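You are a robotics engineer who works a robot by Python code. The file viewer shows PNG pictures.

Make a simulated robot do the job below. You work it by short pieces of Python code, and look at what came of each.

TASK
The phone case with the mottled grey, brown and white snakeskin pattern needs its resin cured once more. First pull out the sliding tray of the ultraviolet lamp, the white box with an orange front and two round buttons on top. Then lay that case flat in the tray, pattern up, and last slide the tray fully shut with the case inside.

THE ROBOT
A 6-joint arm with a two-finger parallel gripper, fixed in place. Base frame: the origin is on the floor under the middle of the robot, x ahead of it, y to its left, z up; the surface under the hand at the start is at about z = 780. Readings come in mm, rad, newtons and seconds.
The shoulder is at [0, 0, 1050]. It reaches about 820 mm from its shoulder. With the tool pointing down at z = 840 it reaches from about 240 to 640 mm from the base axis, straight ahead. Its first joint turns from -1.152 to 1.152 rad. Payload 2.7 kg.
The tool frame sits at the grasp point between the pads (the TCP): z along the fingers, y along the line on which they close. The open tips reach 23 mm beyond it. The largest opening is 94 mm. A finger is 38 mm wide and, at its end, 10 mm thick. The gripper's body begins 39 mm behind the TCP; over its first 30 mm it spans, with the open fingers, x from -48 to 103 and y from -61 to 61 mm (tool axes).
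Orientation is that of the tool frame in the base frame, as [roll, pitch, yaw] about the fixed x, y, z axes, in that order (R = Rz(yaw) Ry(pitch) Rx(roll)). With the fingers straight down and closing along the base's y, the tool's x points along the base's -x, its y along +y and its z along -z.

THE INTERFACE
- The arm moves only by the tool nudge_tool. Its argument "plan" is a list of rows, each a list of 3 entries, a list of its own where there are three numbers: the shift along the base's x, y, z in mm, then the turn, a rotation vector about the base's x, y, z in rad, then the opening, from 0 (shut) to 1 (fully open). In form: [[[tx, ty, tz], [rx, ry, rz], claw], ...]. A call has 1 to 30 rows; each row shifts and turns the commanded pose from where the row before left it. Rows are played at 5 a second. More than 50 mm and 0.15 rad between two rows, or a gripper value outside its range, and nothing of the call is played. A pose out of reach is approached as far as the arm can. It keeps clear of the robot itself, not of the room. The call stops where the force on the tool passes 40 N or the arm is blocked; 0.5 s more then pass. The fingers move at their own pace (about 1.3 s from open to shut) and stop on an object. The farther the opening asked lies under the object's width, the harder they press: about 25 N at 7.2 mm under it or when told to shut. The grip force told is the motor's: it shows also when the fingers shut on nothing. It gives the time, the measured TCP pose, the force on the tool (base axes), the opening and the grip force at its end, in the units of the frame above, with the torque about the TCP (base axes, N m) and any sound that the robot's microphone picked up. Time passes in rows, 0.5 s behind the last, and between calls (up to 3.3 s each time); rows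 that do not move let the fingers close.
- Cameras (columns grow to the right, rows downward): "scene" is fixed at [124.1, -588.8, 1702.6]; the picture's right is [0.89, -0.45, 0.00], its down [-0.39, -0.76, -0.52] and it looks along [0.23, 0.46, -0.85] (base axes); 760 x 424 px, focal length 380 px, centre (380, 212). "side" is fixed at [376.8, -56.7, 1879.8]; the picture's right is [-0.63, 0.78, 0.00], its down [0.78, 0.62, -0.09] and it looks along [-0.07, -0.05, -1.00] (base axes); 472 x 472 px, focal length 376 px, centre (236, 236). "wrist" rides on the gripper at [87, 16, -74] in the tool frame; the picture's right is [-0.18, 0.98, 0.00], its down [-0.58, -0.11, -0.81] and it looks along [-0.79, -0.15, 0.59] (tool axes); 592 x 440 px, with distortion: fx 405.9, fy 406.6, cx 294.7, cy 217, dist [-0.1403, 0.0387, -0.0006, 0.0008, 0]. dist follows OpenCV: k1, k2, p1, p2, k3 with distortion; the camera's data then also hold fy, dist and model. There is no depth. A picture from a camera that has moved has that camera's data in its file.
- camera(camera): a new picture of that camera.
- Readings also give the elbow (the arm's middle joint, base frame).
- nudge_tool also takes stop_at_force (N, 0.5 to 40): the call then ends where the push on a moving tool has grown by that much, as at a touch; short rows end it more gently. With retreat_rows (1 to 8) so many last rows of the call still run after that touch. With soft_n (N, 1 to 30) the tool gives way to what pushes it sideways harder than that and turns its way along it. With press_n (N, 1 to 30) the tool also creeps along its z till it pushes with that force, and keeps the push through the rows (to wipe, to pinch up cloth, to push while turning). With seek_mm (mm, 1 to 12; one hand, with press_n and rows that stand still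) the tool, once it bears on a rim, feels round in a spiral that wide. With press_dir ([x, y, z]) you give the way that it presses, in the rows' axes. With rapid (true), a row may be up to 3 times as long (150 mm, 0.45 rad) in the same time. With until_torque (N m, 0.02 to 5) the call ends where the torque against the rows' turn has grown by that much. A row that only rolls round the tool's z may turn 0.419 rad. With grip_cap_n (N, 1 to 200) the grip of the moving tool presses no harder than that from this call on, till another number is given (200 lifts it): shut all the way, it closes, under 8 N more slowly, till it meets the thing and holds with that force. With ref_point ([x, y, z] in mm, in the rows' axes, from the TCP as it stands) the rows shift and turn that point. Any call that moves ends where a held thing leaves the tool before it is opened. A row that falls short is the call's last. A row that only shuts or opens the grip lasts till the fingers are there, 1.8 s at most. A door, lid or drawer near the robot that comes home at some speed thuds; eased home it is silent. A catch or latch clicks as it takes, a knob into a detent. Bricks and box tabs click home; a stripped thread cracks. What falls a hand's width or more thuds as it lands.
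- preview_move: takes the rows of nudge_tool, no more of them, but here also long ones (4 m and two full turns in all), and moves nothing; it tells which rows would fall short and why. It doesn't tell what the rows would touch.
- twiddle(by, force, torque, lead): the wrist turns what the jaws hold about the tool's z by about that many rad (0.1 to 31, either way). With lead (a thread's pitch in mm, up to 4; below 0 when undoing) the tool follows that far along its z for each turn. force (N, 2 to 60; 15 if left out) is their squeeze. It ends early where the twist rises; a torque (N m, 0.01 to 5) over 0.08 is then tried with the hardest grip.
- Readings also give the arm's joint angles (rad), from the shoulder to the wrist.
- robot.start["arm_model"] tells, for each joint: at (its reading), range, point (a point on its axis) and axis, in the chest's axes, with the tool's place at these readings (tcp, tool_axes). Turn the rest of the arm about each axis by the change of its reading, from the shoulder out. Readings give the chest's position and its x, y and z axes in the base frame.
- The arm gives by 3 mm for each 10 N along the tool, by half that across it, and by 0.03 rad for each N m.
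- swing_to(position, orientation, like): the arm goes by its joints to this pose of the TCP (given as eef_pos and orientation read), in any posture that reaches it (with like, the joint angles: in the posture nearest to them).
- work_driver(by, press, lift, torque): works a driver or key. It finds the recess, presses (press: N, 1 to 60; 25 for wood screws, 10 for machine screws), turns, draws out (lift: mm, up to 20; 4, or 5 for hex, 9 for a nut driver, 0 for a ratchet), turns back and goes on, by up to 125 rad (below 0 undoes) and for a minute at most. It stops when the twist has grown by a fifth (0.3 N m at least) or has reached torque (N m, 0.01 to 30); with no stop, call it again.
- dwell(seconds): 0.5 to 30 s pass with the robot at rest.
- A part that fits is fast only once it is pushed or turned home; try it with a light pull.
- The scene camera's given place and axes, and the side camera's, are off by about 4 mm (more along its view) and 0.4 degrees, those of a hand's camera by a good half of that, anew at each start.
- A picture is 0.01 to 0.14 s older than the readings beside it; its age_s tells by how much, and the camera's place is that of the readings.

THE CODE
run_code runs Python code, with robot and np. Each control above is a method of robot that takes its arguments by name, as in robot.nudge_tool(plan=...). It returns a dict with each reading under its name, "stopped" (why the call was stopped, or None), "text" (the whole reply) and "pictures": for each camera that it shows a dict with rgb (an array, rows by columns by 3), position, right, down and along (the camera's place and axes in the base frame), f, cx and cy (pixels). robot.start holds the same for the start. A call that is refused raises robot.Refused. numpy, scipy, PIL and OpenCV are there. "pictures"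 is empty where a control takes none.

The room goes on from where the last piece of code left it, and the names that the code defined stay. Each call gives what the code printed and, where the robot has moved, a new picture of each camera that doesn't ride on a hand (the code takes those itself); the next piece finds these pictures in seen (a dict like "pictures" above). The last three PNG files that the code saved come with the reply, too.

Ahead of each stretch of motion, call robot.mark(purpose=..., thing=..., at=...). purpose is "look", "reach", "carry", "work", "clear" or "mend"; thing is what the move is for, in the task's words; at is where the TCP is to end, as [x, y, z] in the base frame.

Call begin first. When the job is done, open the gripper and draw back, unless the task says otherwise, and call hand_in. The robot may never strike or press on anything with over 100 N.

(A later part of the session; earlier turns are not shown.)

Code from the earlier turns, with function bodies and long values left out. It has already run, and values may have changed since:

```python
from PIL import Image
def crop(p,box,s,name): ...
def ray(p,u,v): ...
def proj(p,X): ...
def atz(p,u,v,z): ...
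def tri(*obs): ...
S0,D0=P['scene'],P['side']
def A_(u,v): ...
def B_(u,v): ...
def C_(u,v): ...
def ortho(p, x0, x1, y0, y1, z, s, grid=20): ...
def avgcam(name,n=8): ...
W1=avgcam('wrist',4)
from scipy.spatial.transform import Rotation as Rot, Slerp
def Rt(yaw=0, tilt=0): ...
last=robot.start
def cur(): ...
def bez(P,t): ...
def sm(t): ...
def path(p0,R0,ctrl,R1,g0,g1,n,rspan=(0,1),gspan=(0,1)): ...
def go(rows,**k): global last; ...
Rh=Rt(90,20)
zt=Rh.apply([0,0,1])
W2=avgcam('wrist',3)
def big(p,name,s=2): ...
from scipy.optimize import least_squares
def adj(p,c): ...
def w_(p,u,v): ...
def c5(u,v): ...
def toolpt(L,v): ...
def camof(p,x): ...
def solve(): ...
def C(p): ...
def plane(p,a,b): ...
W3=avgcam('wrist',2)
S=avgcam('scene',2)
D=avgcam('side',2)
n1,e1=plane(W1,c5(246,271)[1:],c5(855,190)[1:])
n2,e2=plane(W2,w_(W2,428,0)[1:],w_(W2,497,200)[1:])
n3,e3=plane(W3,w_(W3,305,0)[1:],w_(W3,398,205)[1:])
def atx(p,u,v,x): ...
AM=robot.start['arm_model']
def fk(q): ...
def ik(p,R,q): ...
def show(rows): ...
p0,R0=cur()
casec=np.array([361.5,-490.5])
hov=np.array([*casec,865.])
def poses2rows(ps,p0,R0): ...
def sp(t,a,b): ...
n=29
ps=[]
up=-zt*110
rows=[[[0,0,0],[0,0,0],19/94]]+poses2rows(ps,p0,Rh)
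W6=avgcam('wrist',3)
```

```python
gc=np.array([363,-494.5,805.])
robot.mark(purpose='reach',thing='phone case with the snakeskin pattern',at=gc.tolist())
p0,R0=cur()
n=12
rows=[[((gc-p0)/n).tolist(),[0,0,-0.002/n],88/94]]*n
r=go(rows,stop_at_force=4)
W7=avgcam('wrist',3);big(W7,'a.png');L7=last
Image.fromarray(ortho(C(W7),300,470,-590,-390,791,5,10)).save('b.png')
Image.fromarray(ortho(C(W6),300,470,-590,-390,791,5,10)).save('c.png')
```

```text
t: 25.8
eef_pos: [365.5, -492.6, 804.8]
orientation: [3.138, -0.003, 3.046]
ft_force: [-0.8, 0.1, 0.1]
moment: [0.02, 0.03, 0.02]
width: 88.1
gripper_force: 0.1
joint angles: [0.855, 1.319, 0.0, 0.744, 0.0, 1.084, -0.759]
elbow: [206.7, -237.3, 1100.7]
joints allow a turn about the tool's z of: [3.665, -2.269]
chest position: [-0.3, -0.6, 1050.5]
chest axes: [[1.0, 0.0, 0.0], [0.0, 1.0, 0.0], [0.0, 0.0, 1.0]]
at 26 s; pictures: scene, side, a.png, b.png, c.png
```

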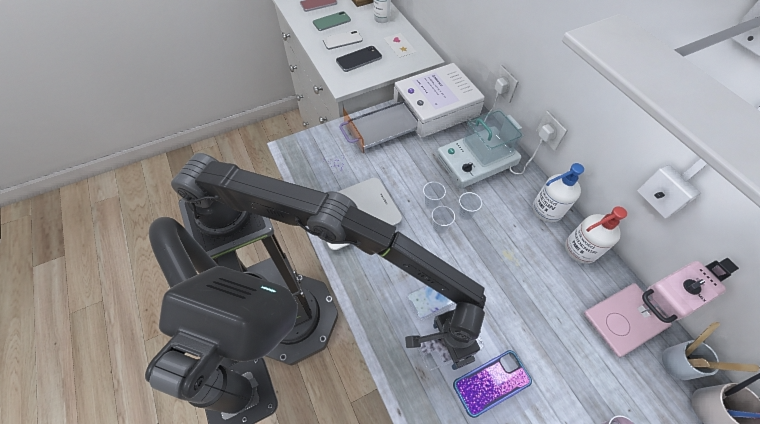

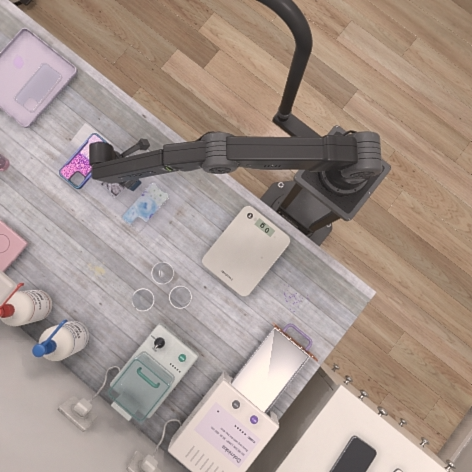

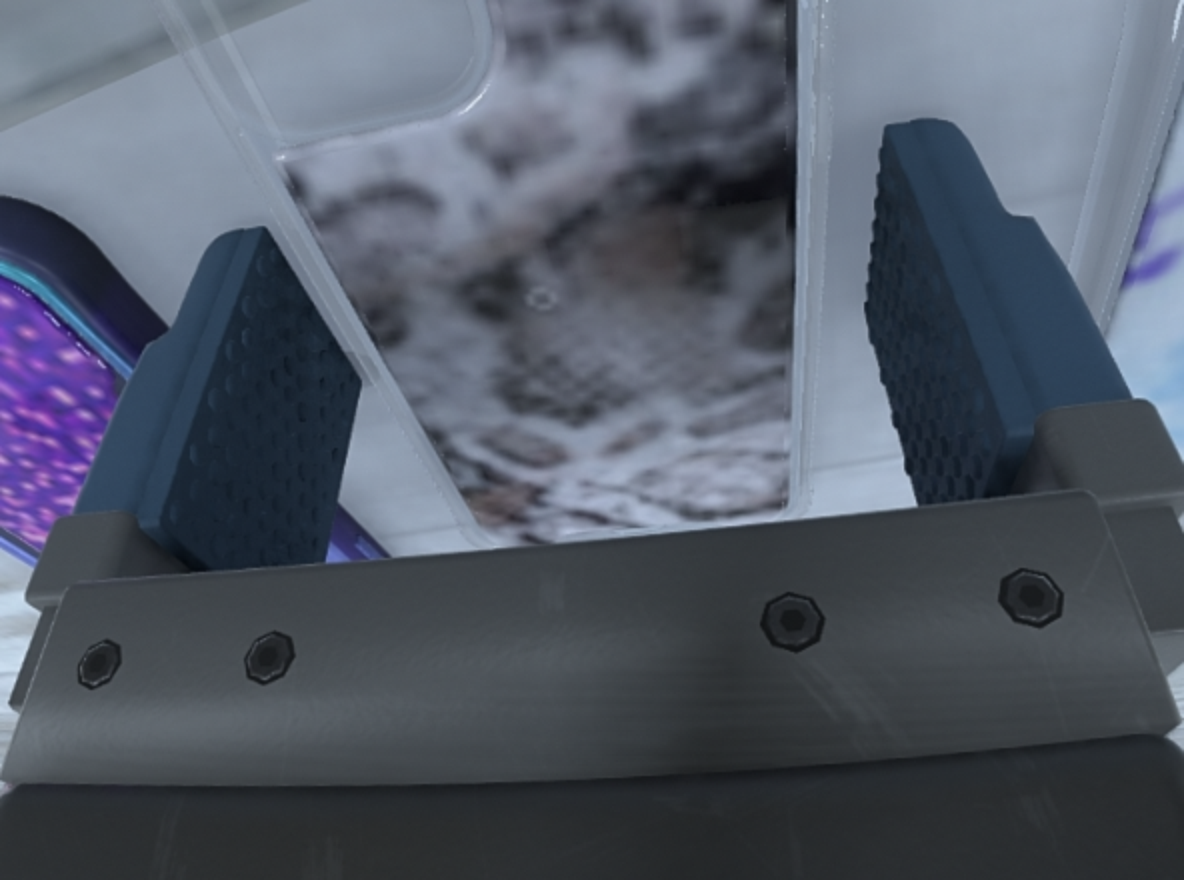

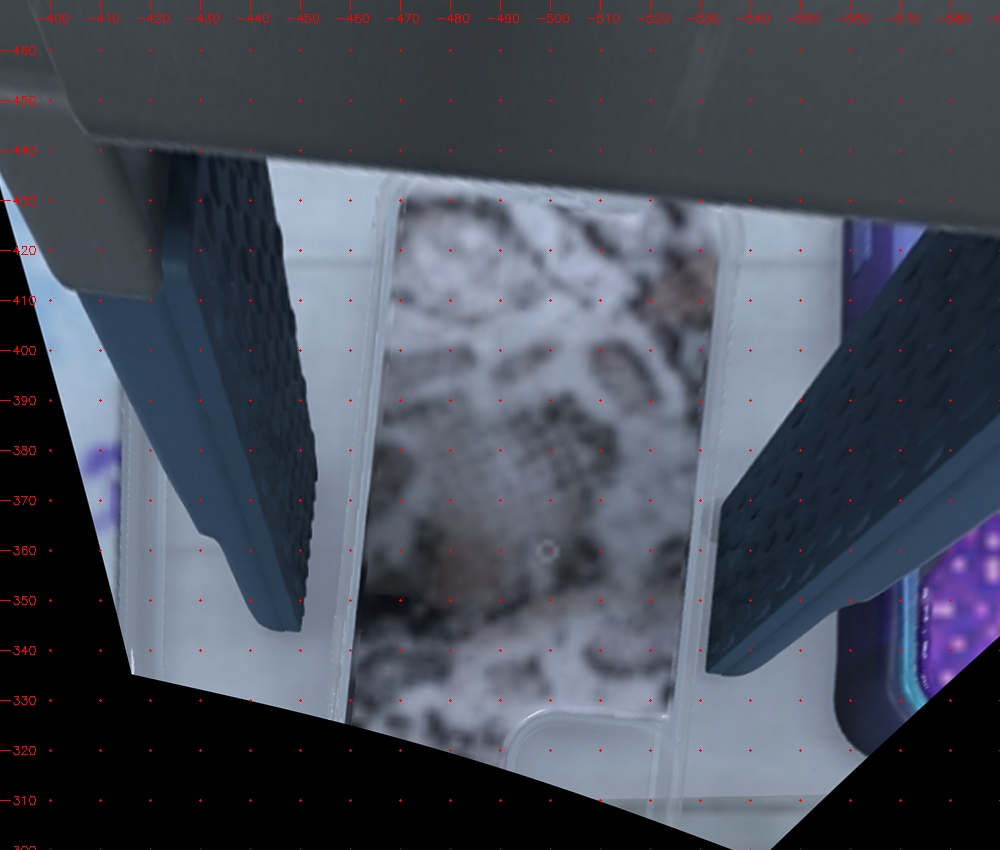

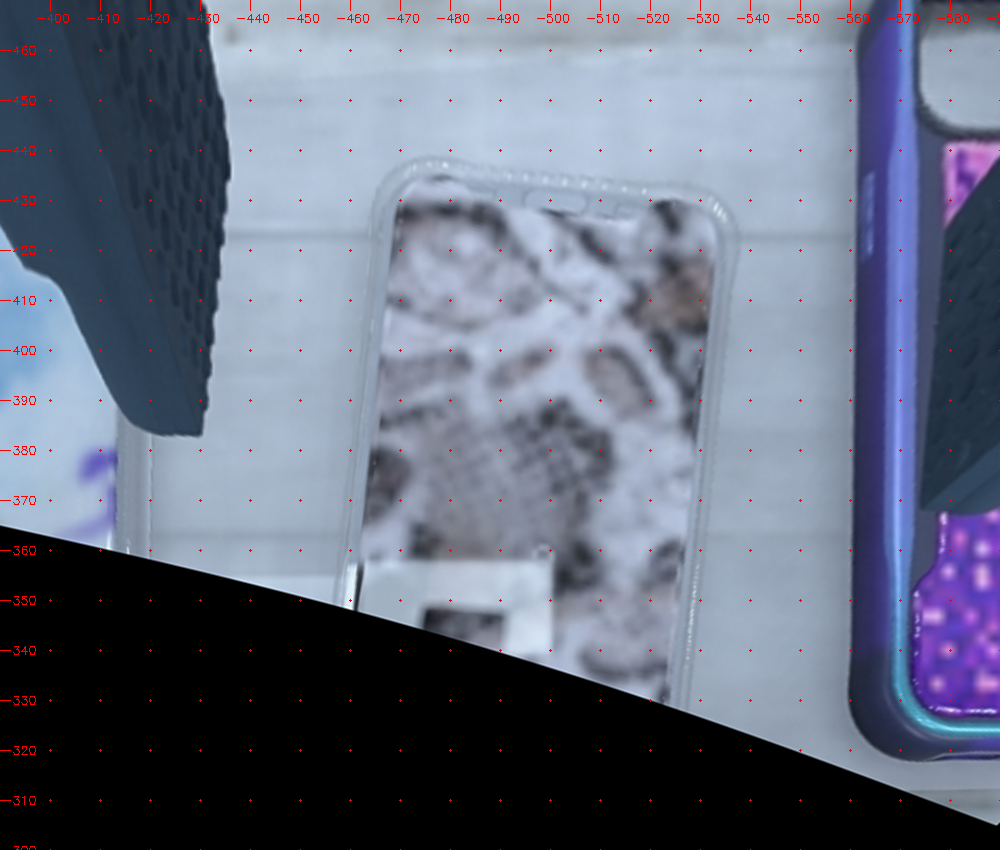

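```python
go([[[0,0,0],[0,0,0],0]],grip_cap_n=14)
W8=avgcam('wrist',2);big(W8,'a.png');L8=last
for a,b in (((434,191),(180,297)),((443,215),(162,272)),((470,202),(143,299))): print(tri((C(S0),*a),(C(D0),*b)))
S=avgcam('scene',2);D=avgcam('side',2)
Image.fromarray(np.hstack([ortho(C(S),380,660,90,290,805,3.2),ortho(C(D),380,660,90,290,805,3.2)])).save('b.png')
```

```text
t: 27.2
eef_pos: [365.6, -492.6, 804.8]
orientation: [3.138, -0.003, 3.046]
ft_force: [-0.5, 0.4, 0.1]
mean force: [-0.25, 0.26, 0.03]
moment: [0.03, 0.0, 0.01]
width: 75.0
gripper_force: 12.2
joint angles: [0.855, 1.319, 0.0, 0.744, 0.0, 1.084, -0.759]
elbow: [206.7, -237.3, 1100.7]
joints allow a turn about the tool's z of: [3.665, -2.269]
chest position: [-0.3, -0.6, 1050.5]
chest axes: [[1.0, 0.0, 0.0], [0.0, 1.0, 0.0], [0.0, 0.0, 1.0]]
(array([ 529.5, -128.8,  834. ]), array([0.1, 0.1]))
(array([ 507. , -209.8,  842.5]), array([0.2, 0.2]))
(array([ 597.1, -204.6,  835.8]), array([0.4, 0.4]))
at 27 s; pictures: scene, side, a.png, b.png
```

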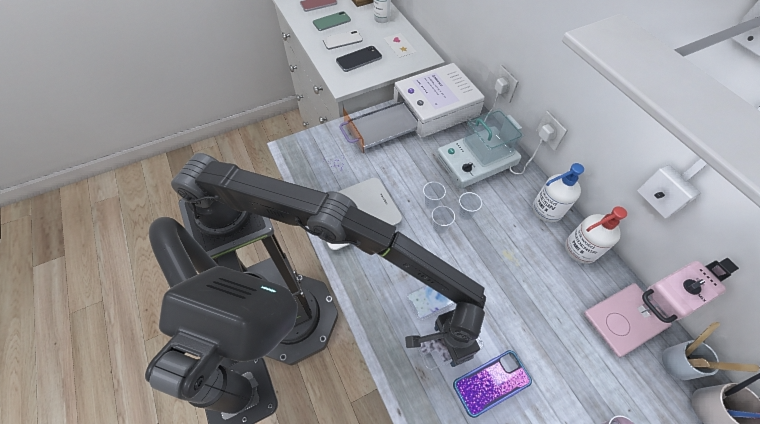

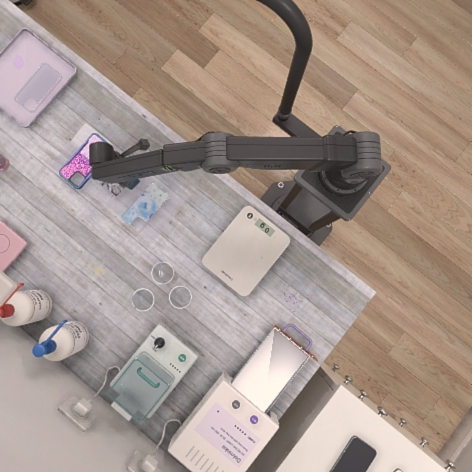

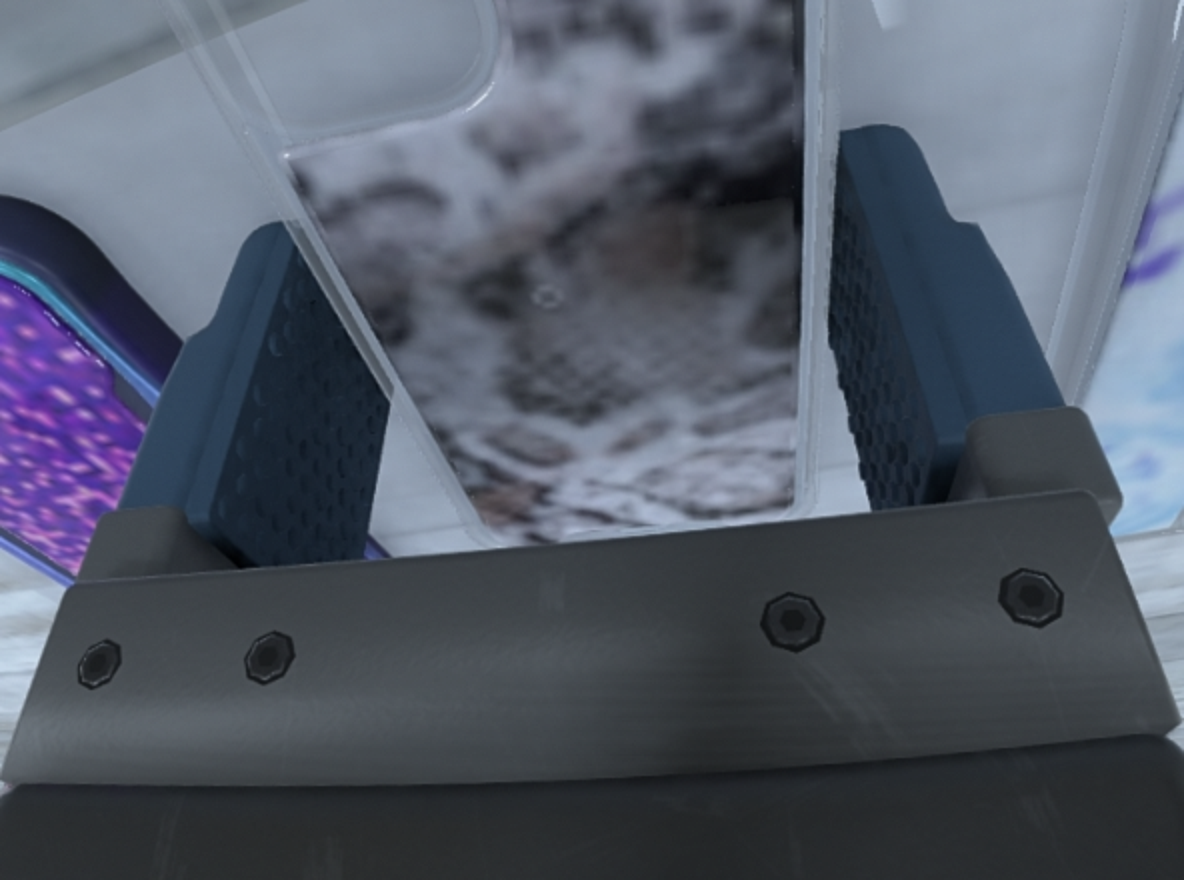

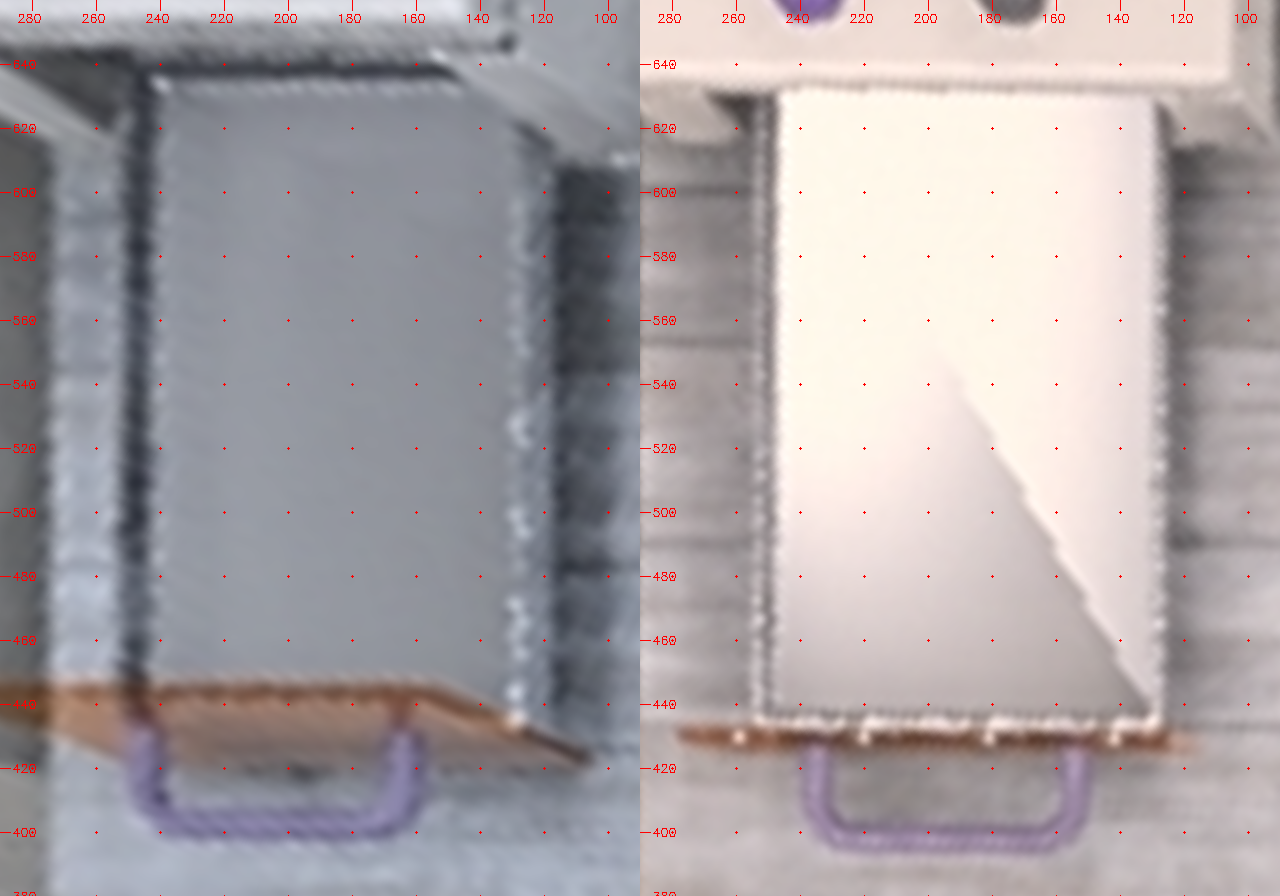

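```python
p0,R0=cur()
hov=np.array([530,189.5,875.])
robot.mark(purpose='carry',thing='phone case with the snakeskin pattern',at=[530,189.5,819])
n=30;ps=[];rv=(Rt(0)*R0.inv()).as_rotvec()*[0,0,1]
for i in range(1,n+1):
    t=i/n
    p=p0+np.r_[0,0,925-p0[2]]*sp(t,0,.36)+np.r_[hov[:2]-p0[:2],0]*sp(t,.1,.92)+np.r_[0,0,hov[2]-925]*sp(t,.74,1)
    ps.append((p,Rot.from_rotvec(rv*sp(t,.1,.9))*R0,0))
go(poses2rows(ps,p0,R0))
W9=avgcam('wrist',2);big(W9,'a.png');L9=last
Image.fromarray(ortho(C(W9),440,660,90,290,806,4,10)).save('b.png')
S=avgcam('scene',2);crop(S,(320,40,500,180),6,'c.png')
```

```text
max step 42.74757560289337 0.005961036040155774
t: 33.5
eef_pos: [528.9, 188.9, 875.1]
orientation: [-3.14, 0.002, 3.136]
ft_force: [0.1, -0.1, -0.4]
moment: [0.04, 0.0, 0.0]
width: 75.0
gripper_force: 11.5
joint angles: [-0.431, 0.976, 0.0, 1.201, -0.003, 0.963, 0.438]
elbow: [252.8, 118.3, 1208.2]
joints allow a turn about the tool's z of: [2.443, -3.316]
chest position: [-0.3, -0.6, 1050.5]
chest axes: [[1.0, 0.0, 0.0], [0.0, 1.0, 0.0], [0.0, 0.0, 1.0]]
at 34 s; pictures: scene, side, a.png, b.png, c.png
```

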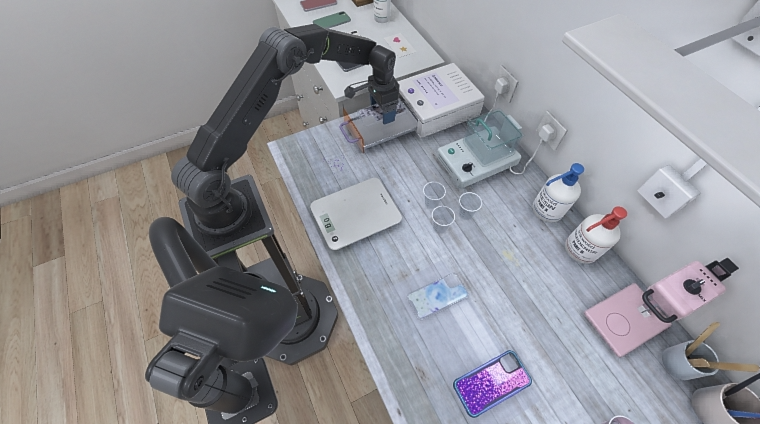

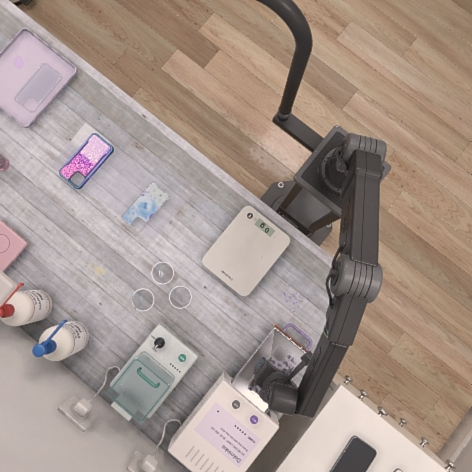

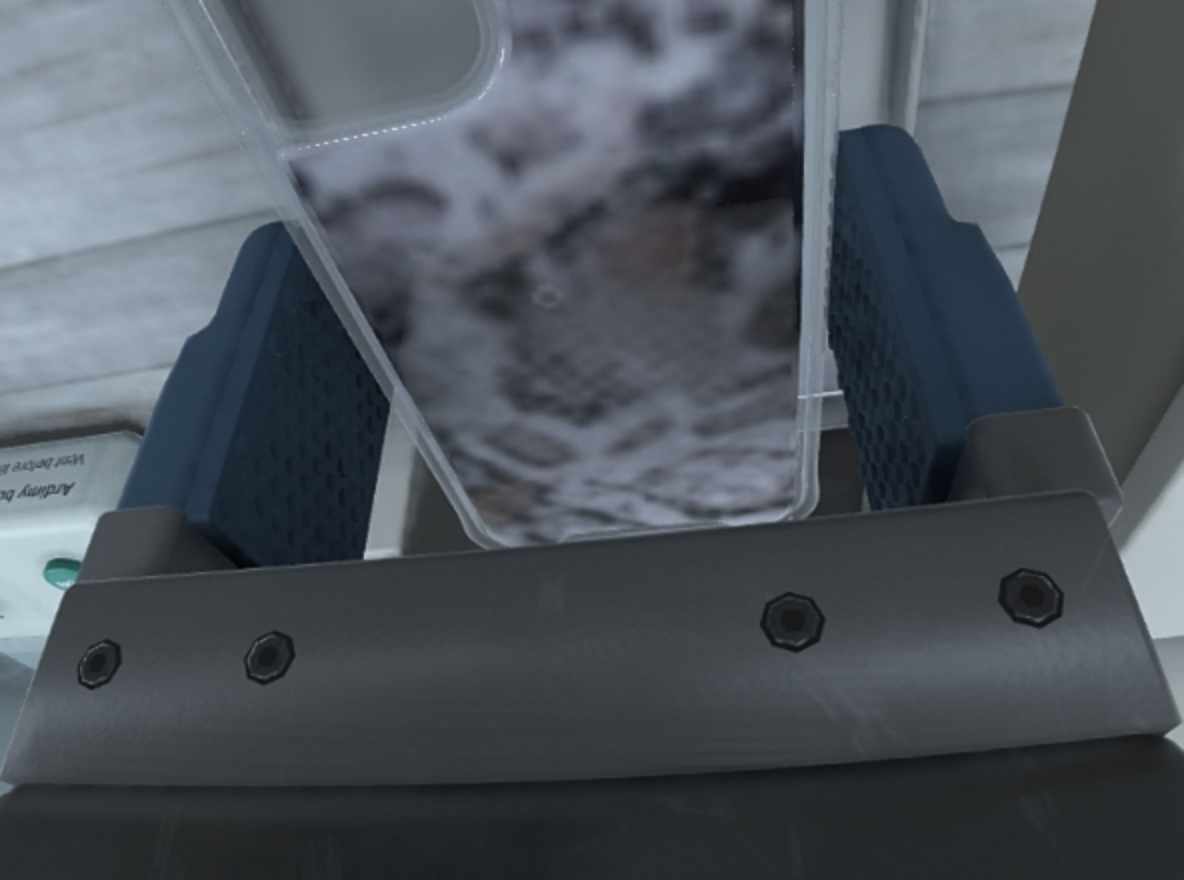

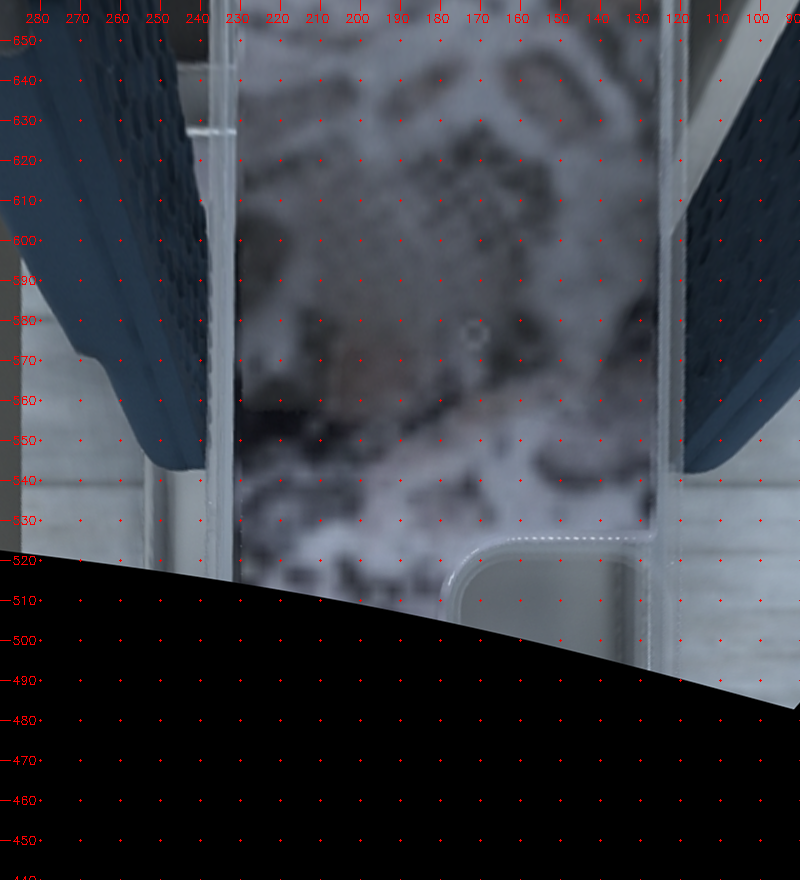

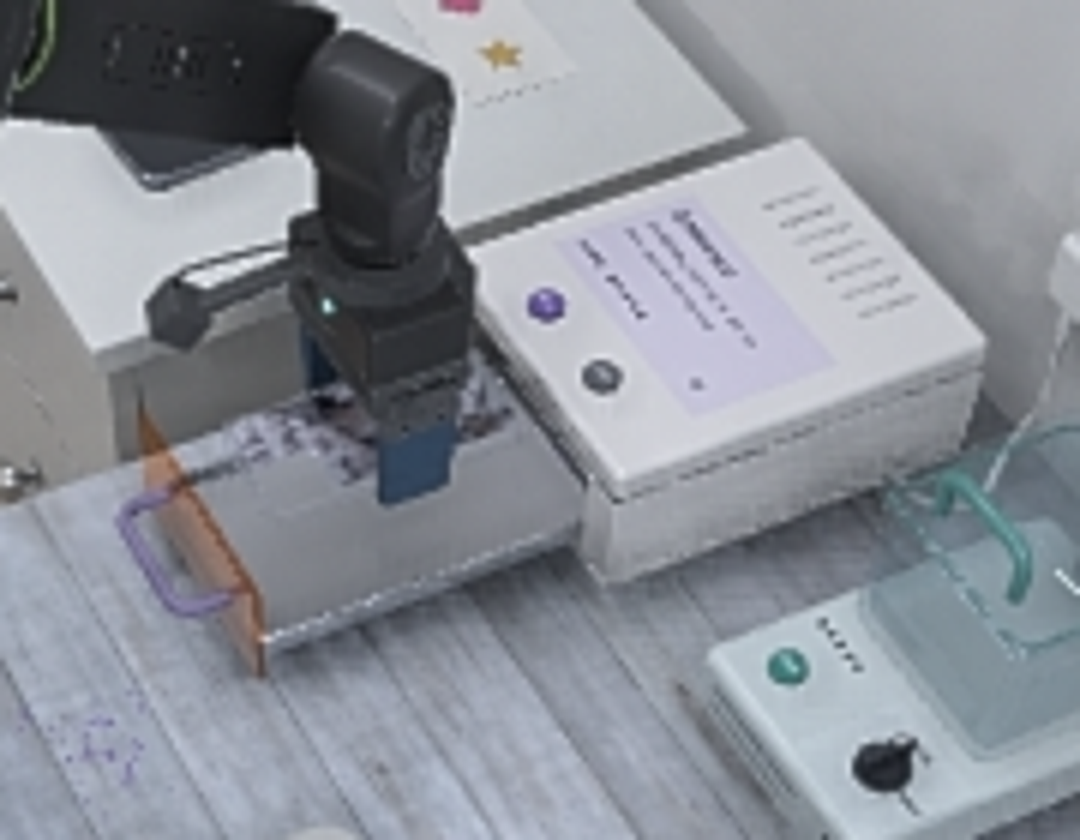

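```python
rows=[[[0.1,0.13,-5],[0,0,0],0]]*9+[[[0,0,-3],[0,0,0],0]]+[[[0,0,-2],[0,0,0],0]]*9
r=go(rows,stop_at_force=2.5)
W10=avgcam('wrist',2);big(W10,'a.png')
S=avgcam('scene',2);crop(S,(320,40,500,180),6,'c.png')
```

```text
t: 37.0
eef_pos: [528.3, 190.3, 821.6]
orientation: [-3.14, 0.0, 3.136]
ft_force: [0.0, 0.0, -0.3]
moment: [0.04, 0.07, 0.0]
width: 75.0
gripper_force: 12.6
joint angles: [-0.431, 1.082, 0.0, 1.18, -0.002, 0.88, 0.438]
elbow: [270.9, 125.3, 1174.1]
joints allow a turn about the tool's z of: [2.443, -3.316]
chest position: [-0.3, -0.6, 1050.5]
chest axes: [[1.0, 0.0, 0.0], [0.0, 1.0, 0.0], [0.0, 0.0, 1.0]]
stopped in row 15: the force on the tool changed by as much as was asked; the commanded pose now lies on the row's line, as far along as the tool got
at 37 s; pictures: scene, side, a.png, c.png
```

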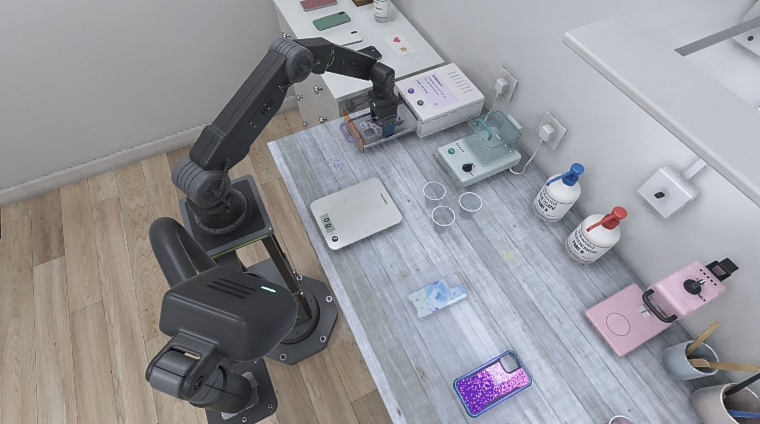

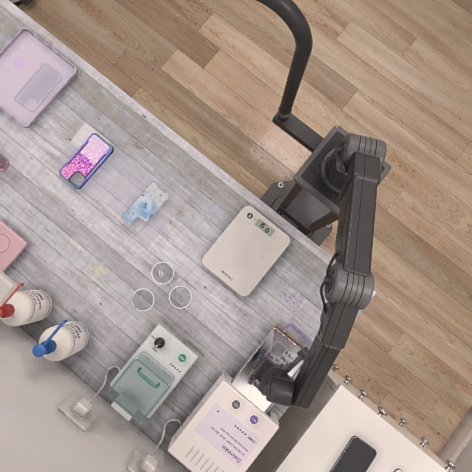

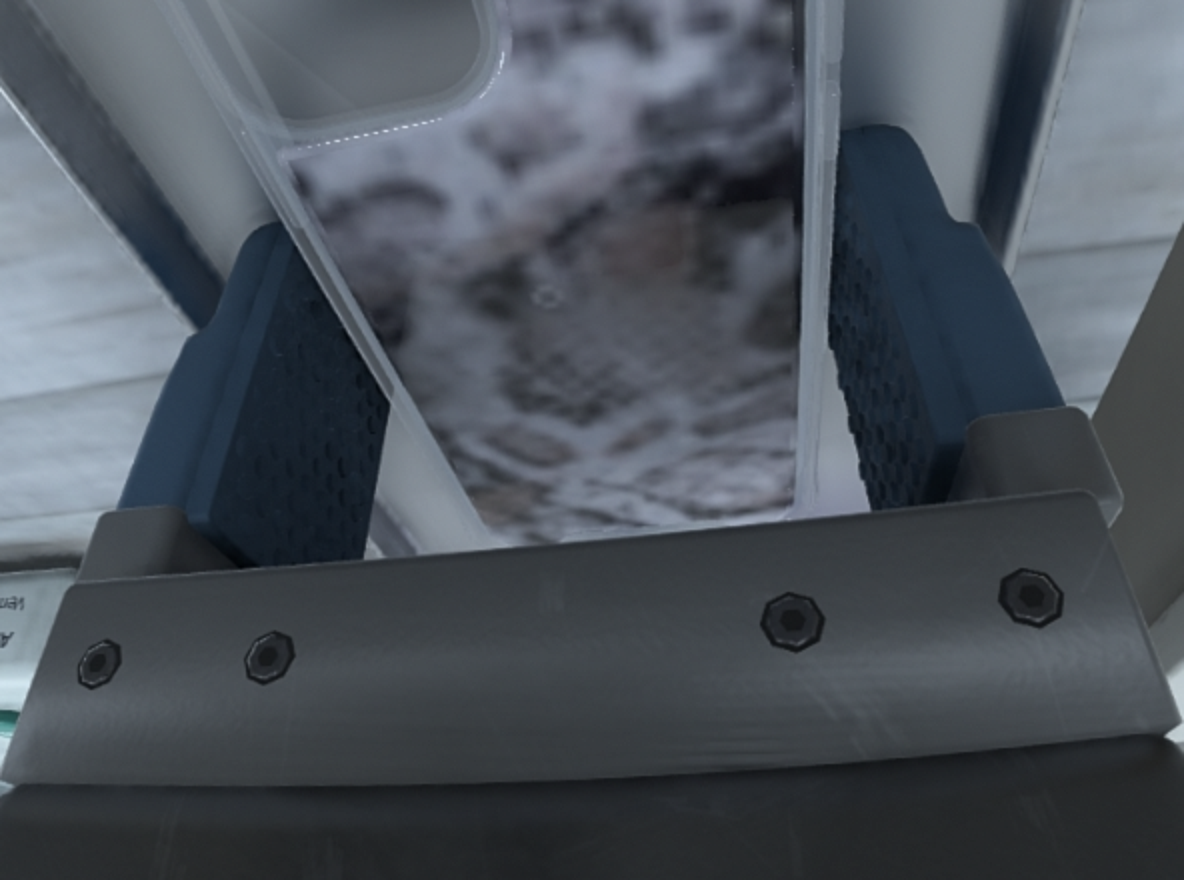

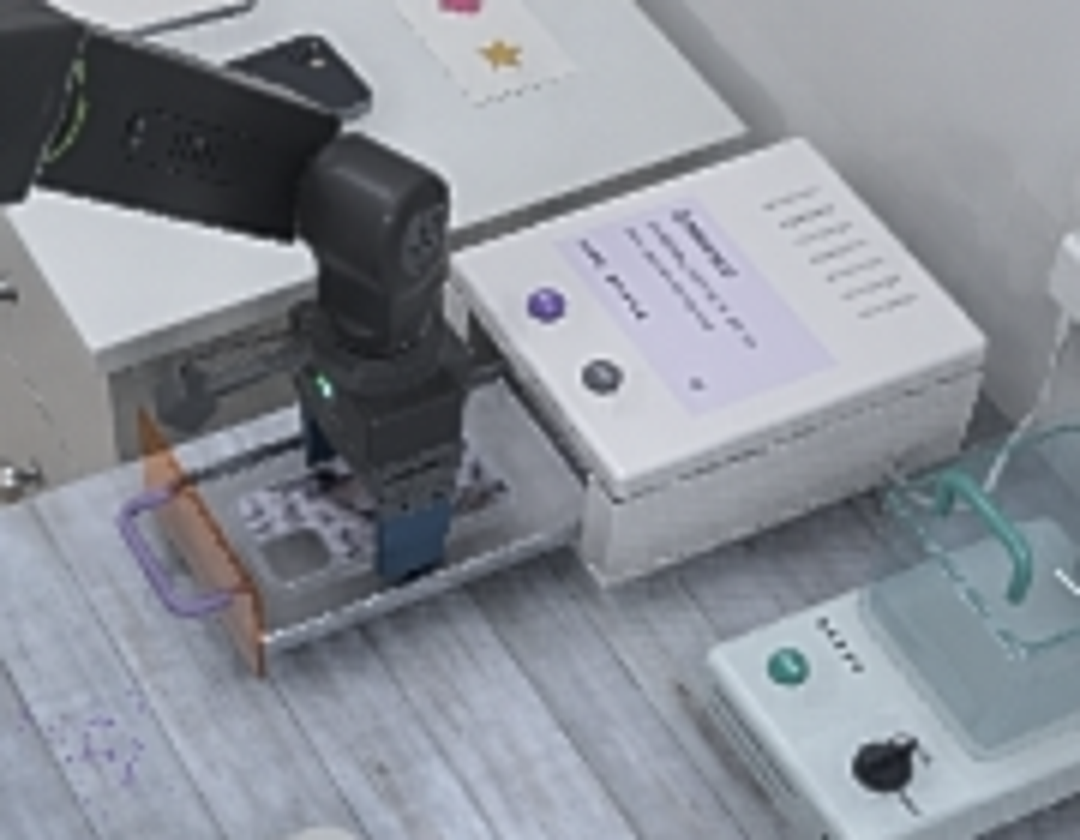

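```python
p0,R0=cur()
robot.mark(purpose='clear',thing='phone case with the snakeskin pattern',at=p0.tolist())
go([[[0,0,0],[0,0,0],85/94]])
tgt=np.array([364,190,831.])
robot.mark(purpose='reach',thing='handle of the sliding tray',at=tgt.tolist())
n=20;ps=[]
for i in range(1,n+1):
    t=i/n
    p=p0+np.r_[0,0,902-p0[2]]*sp(t,0,.38)+np.r_[tgt[:2]-p0[:2],0]*sp(t,.18,.8)+np.r_[0,0,tgt[2]-902]*sp(t,.6,1)
    ps.append((p,R0,(85-65*np.clip((t-.22)/.45,0,1))/94))
for p,_,g in ps: print(p,round(g*94))
go(poses2rows(ps,p0,R0))
W11=avgcam('wrist',2);big(W11,'a.png')
S=avgcam('scene',2);D=avgcam('side',2);crop(S,(320,40,500,180),6,'c.png')
Image.fromarray(np.hstack([ortho(C(S),380,660,90,290,808,3.2),ortho(C(D),380,660,90,290,808,3.2)])).save('b.png')
```

```text
t: 37.9
eef_pos: [528.3, 190.3, 821.6]
orientation: [-3.14, 0.0, 3.136]
ft_force: [-0.6, 0.2, -0.5]
mean force: [-0.21, 0.1, 0.21]
moment: [0.01, 0.01, 0.02]
width: 85.3
gripper_force: 0.1
joint angles: [-0.431, 1.082, 0.0, 1.18, -0.002, 0.88, 0.438]
elbow: [270.8, 123.2, 1174.2]
joints allow a turn about the tool's z of: [2.443, -3.316]
chest position: [-0.3, -0.6, 1050.5]
chest axes: [[1.0, 0.0, 0.0], [0.0, 1.0, 0.0], [0.0, 0.0, 1.0]]
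[528.3 190.3 825.4] 85
[528.3 190.3 835.4] 85
[528.3 190.3 849.3] 85
[527.8 190.3 865. ] 85
[522.5 190.3 880.2] 81
[512.2 190.3 892.8] 73
[498.  190.2 900.6] 66
[480.9 190.2 902. ] 59
[462.  190.2 902. ] 52
[442.2 190.1 902. ] 45
[422.6 190.1 902. ] 37
[404.3 190.1 902. ] 30
[388.2 190.  898.9] 23
[375.4 190.  890.9] 20
[367.  190.  879.5] 20
[364.  190.  866.5] 20
[364.  190.  853.5] 20
[364.  190.  842.1] 20
[364.  190.  834.1] 20
[364. 190. 831.] 20
max step 19.785412795031487 0.0
t: 42.1
eef_pos: [364.8, 189.4, 831.3]
orientation: [-3.141, 0.002, 3.136]
ft_force: [-0.2, -1.0, -0.8]
moment: [0.02, -0.04, 0.0]
width: 19.8
gripper_force: 0.0
joint angles: [-0.597, 0.723, 0.0, 1.929, -0.002, 0.487, 0.606]
elbow: [190.0, 132.9, 1269.0]
joints allow a turn about the tool's z of: [2.269, -3.491]
chest position: [-0.3, -0.6, 1050.5]
chest axes: [[1.0, 0.0, 0.0], [0.0, 1.0, 0.0], [0.0, 0.0, 1.0]]
at 42 s; pictures: scene, side, a.png, c.png, b.png
```

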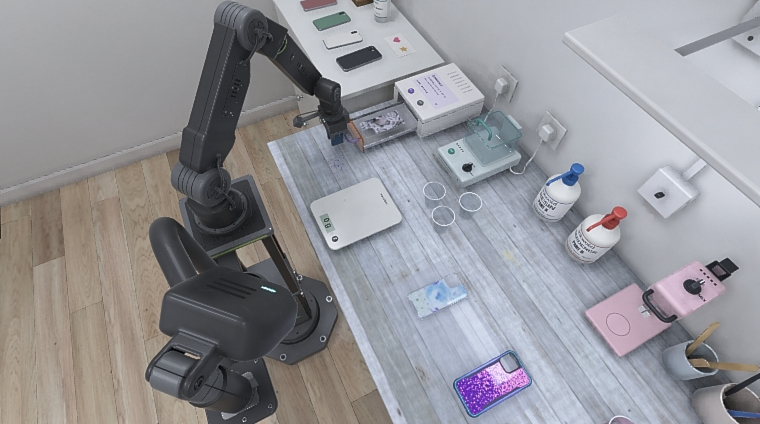

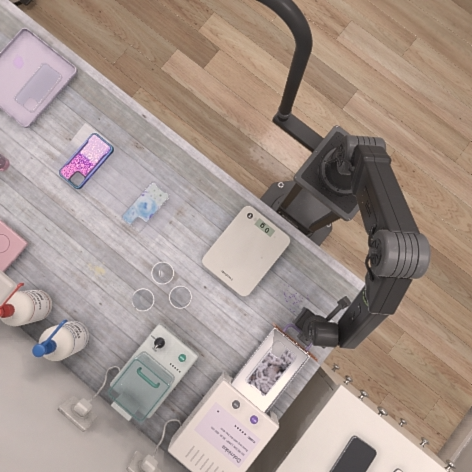

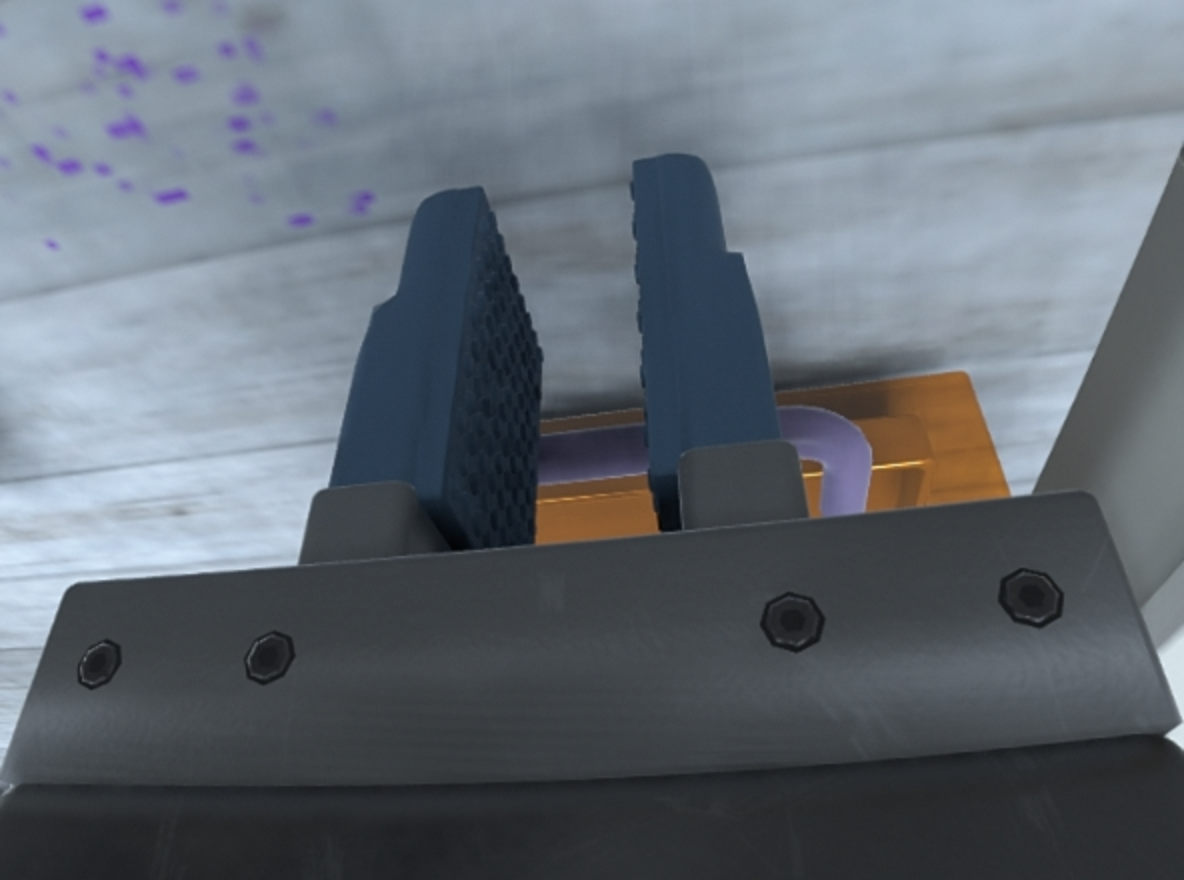

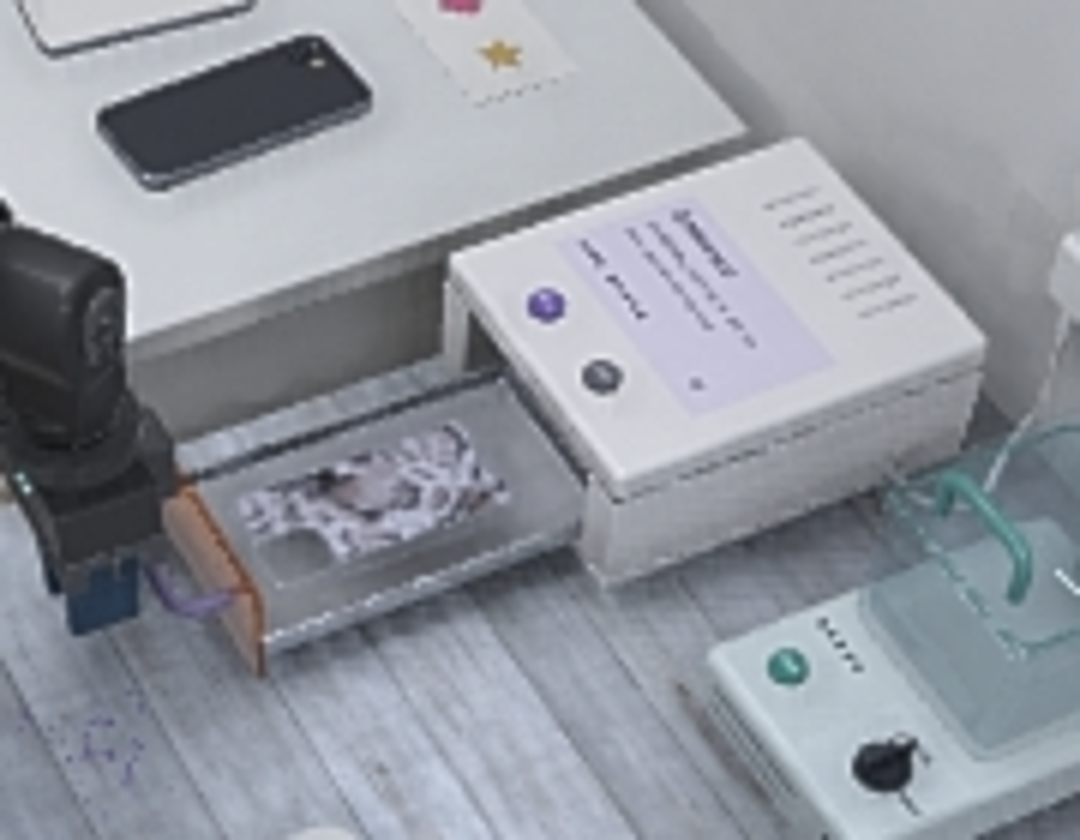

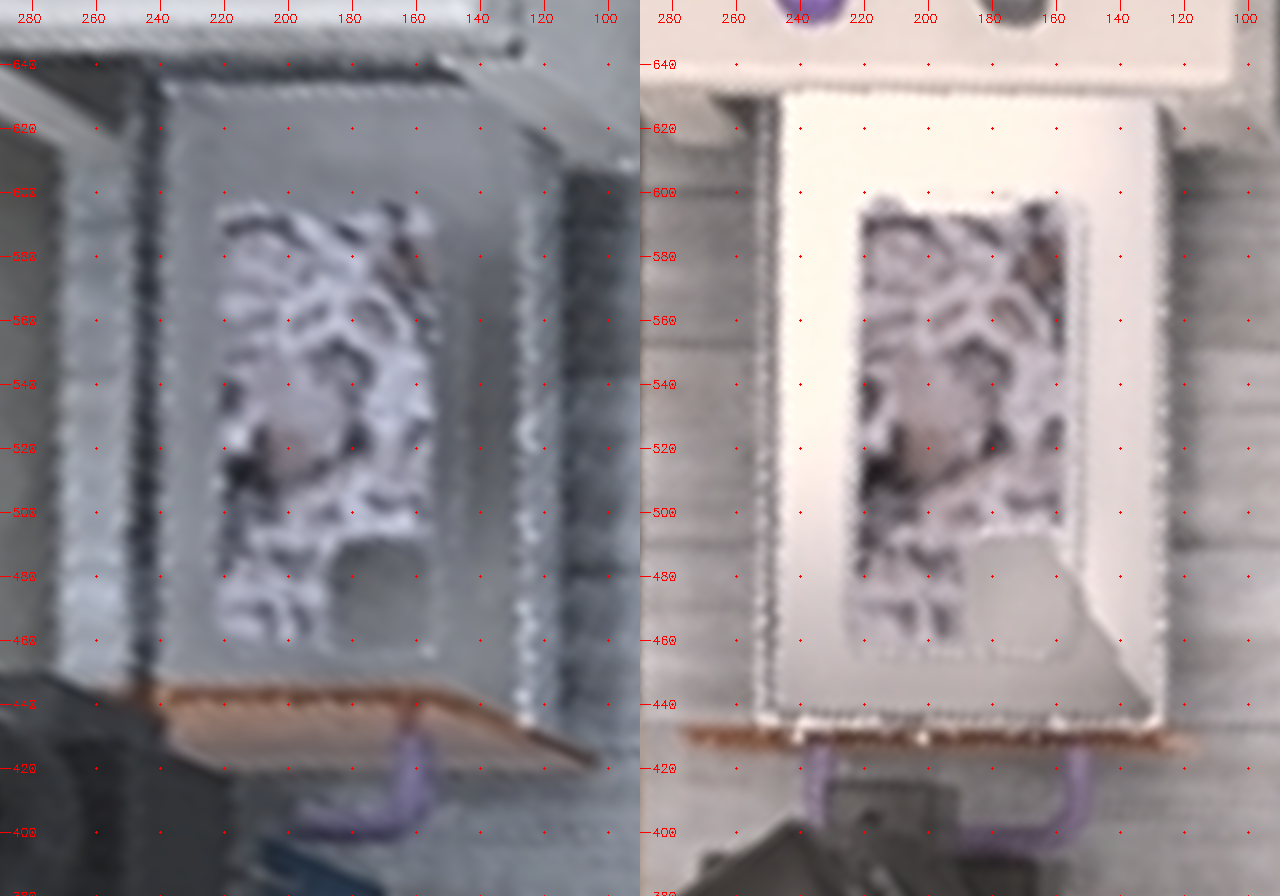

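```python
robot.mark(purpose='work',thing='sliding tray of the ultraviolet lamp (slide shut)',at=[563,189.5,831])
g=20/94
r=go([[[10,0,0],[0,0,0],g]]*19+[[[2,0,0],[0,0,0],g]]*8,stop_at_force=5)
W12=avgcam('wrist',2);big(W12,'a.png')
S=avgcam('scene',2);D=avgcam('side',2);crop(S,(370,40,530,160),7,'b.png');crop(D,(150,350,300,472),7,'c.png')
```

```text
t: 51.4
eef_pos: [562.1, 189.6, 831.4]
orientation: [-3.141, 0.002, 3.136]
ft_force: [-2.0, -0.8, -0.1]
moment: [0.0, 0.02, 0.0]
width: 19.7
gripper_force: 0.0
joint angles: [-0.407, 1.166, 0.0, 0.97, 0.0, 1.004, 0.412]
elbow: [278.0, 120.8, 1147.6]
joints allow a turn about the tool's z of: [2.443, -3.316]
chest position: [-0.3, -0.6, 1050.5]
chest axes: [[1.0, 0.0, 0.0], [0.0, 1.0, 0.0], [0.0, 0.0, 1.0]]
stopped in row 25: the force on the tool changed by as much as was asked; the commanded pose now lies on the row's line, as far along as the tool got
at 51 s; pictures: scene, side, a.png, b.png, c.png
```

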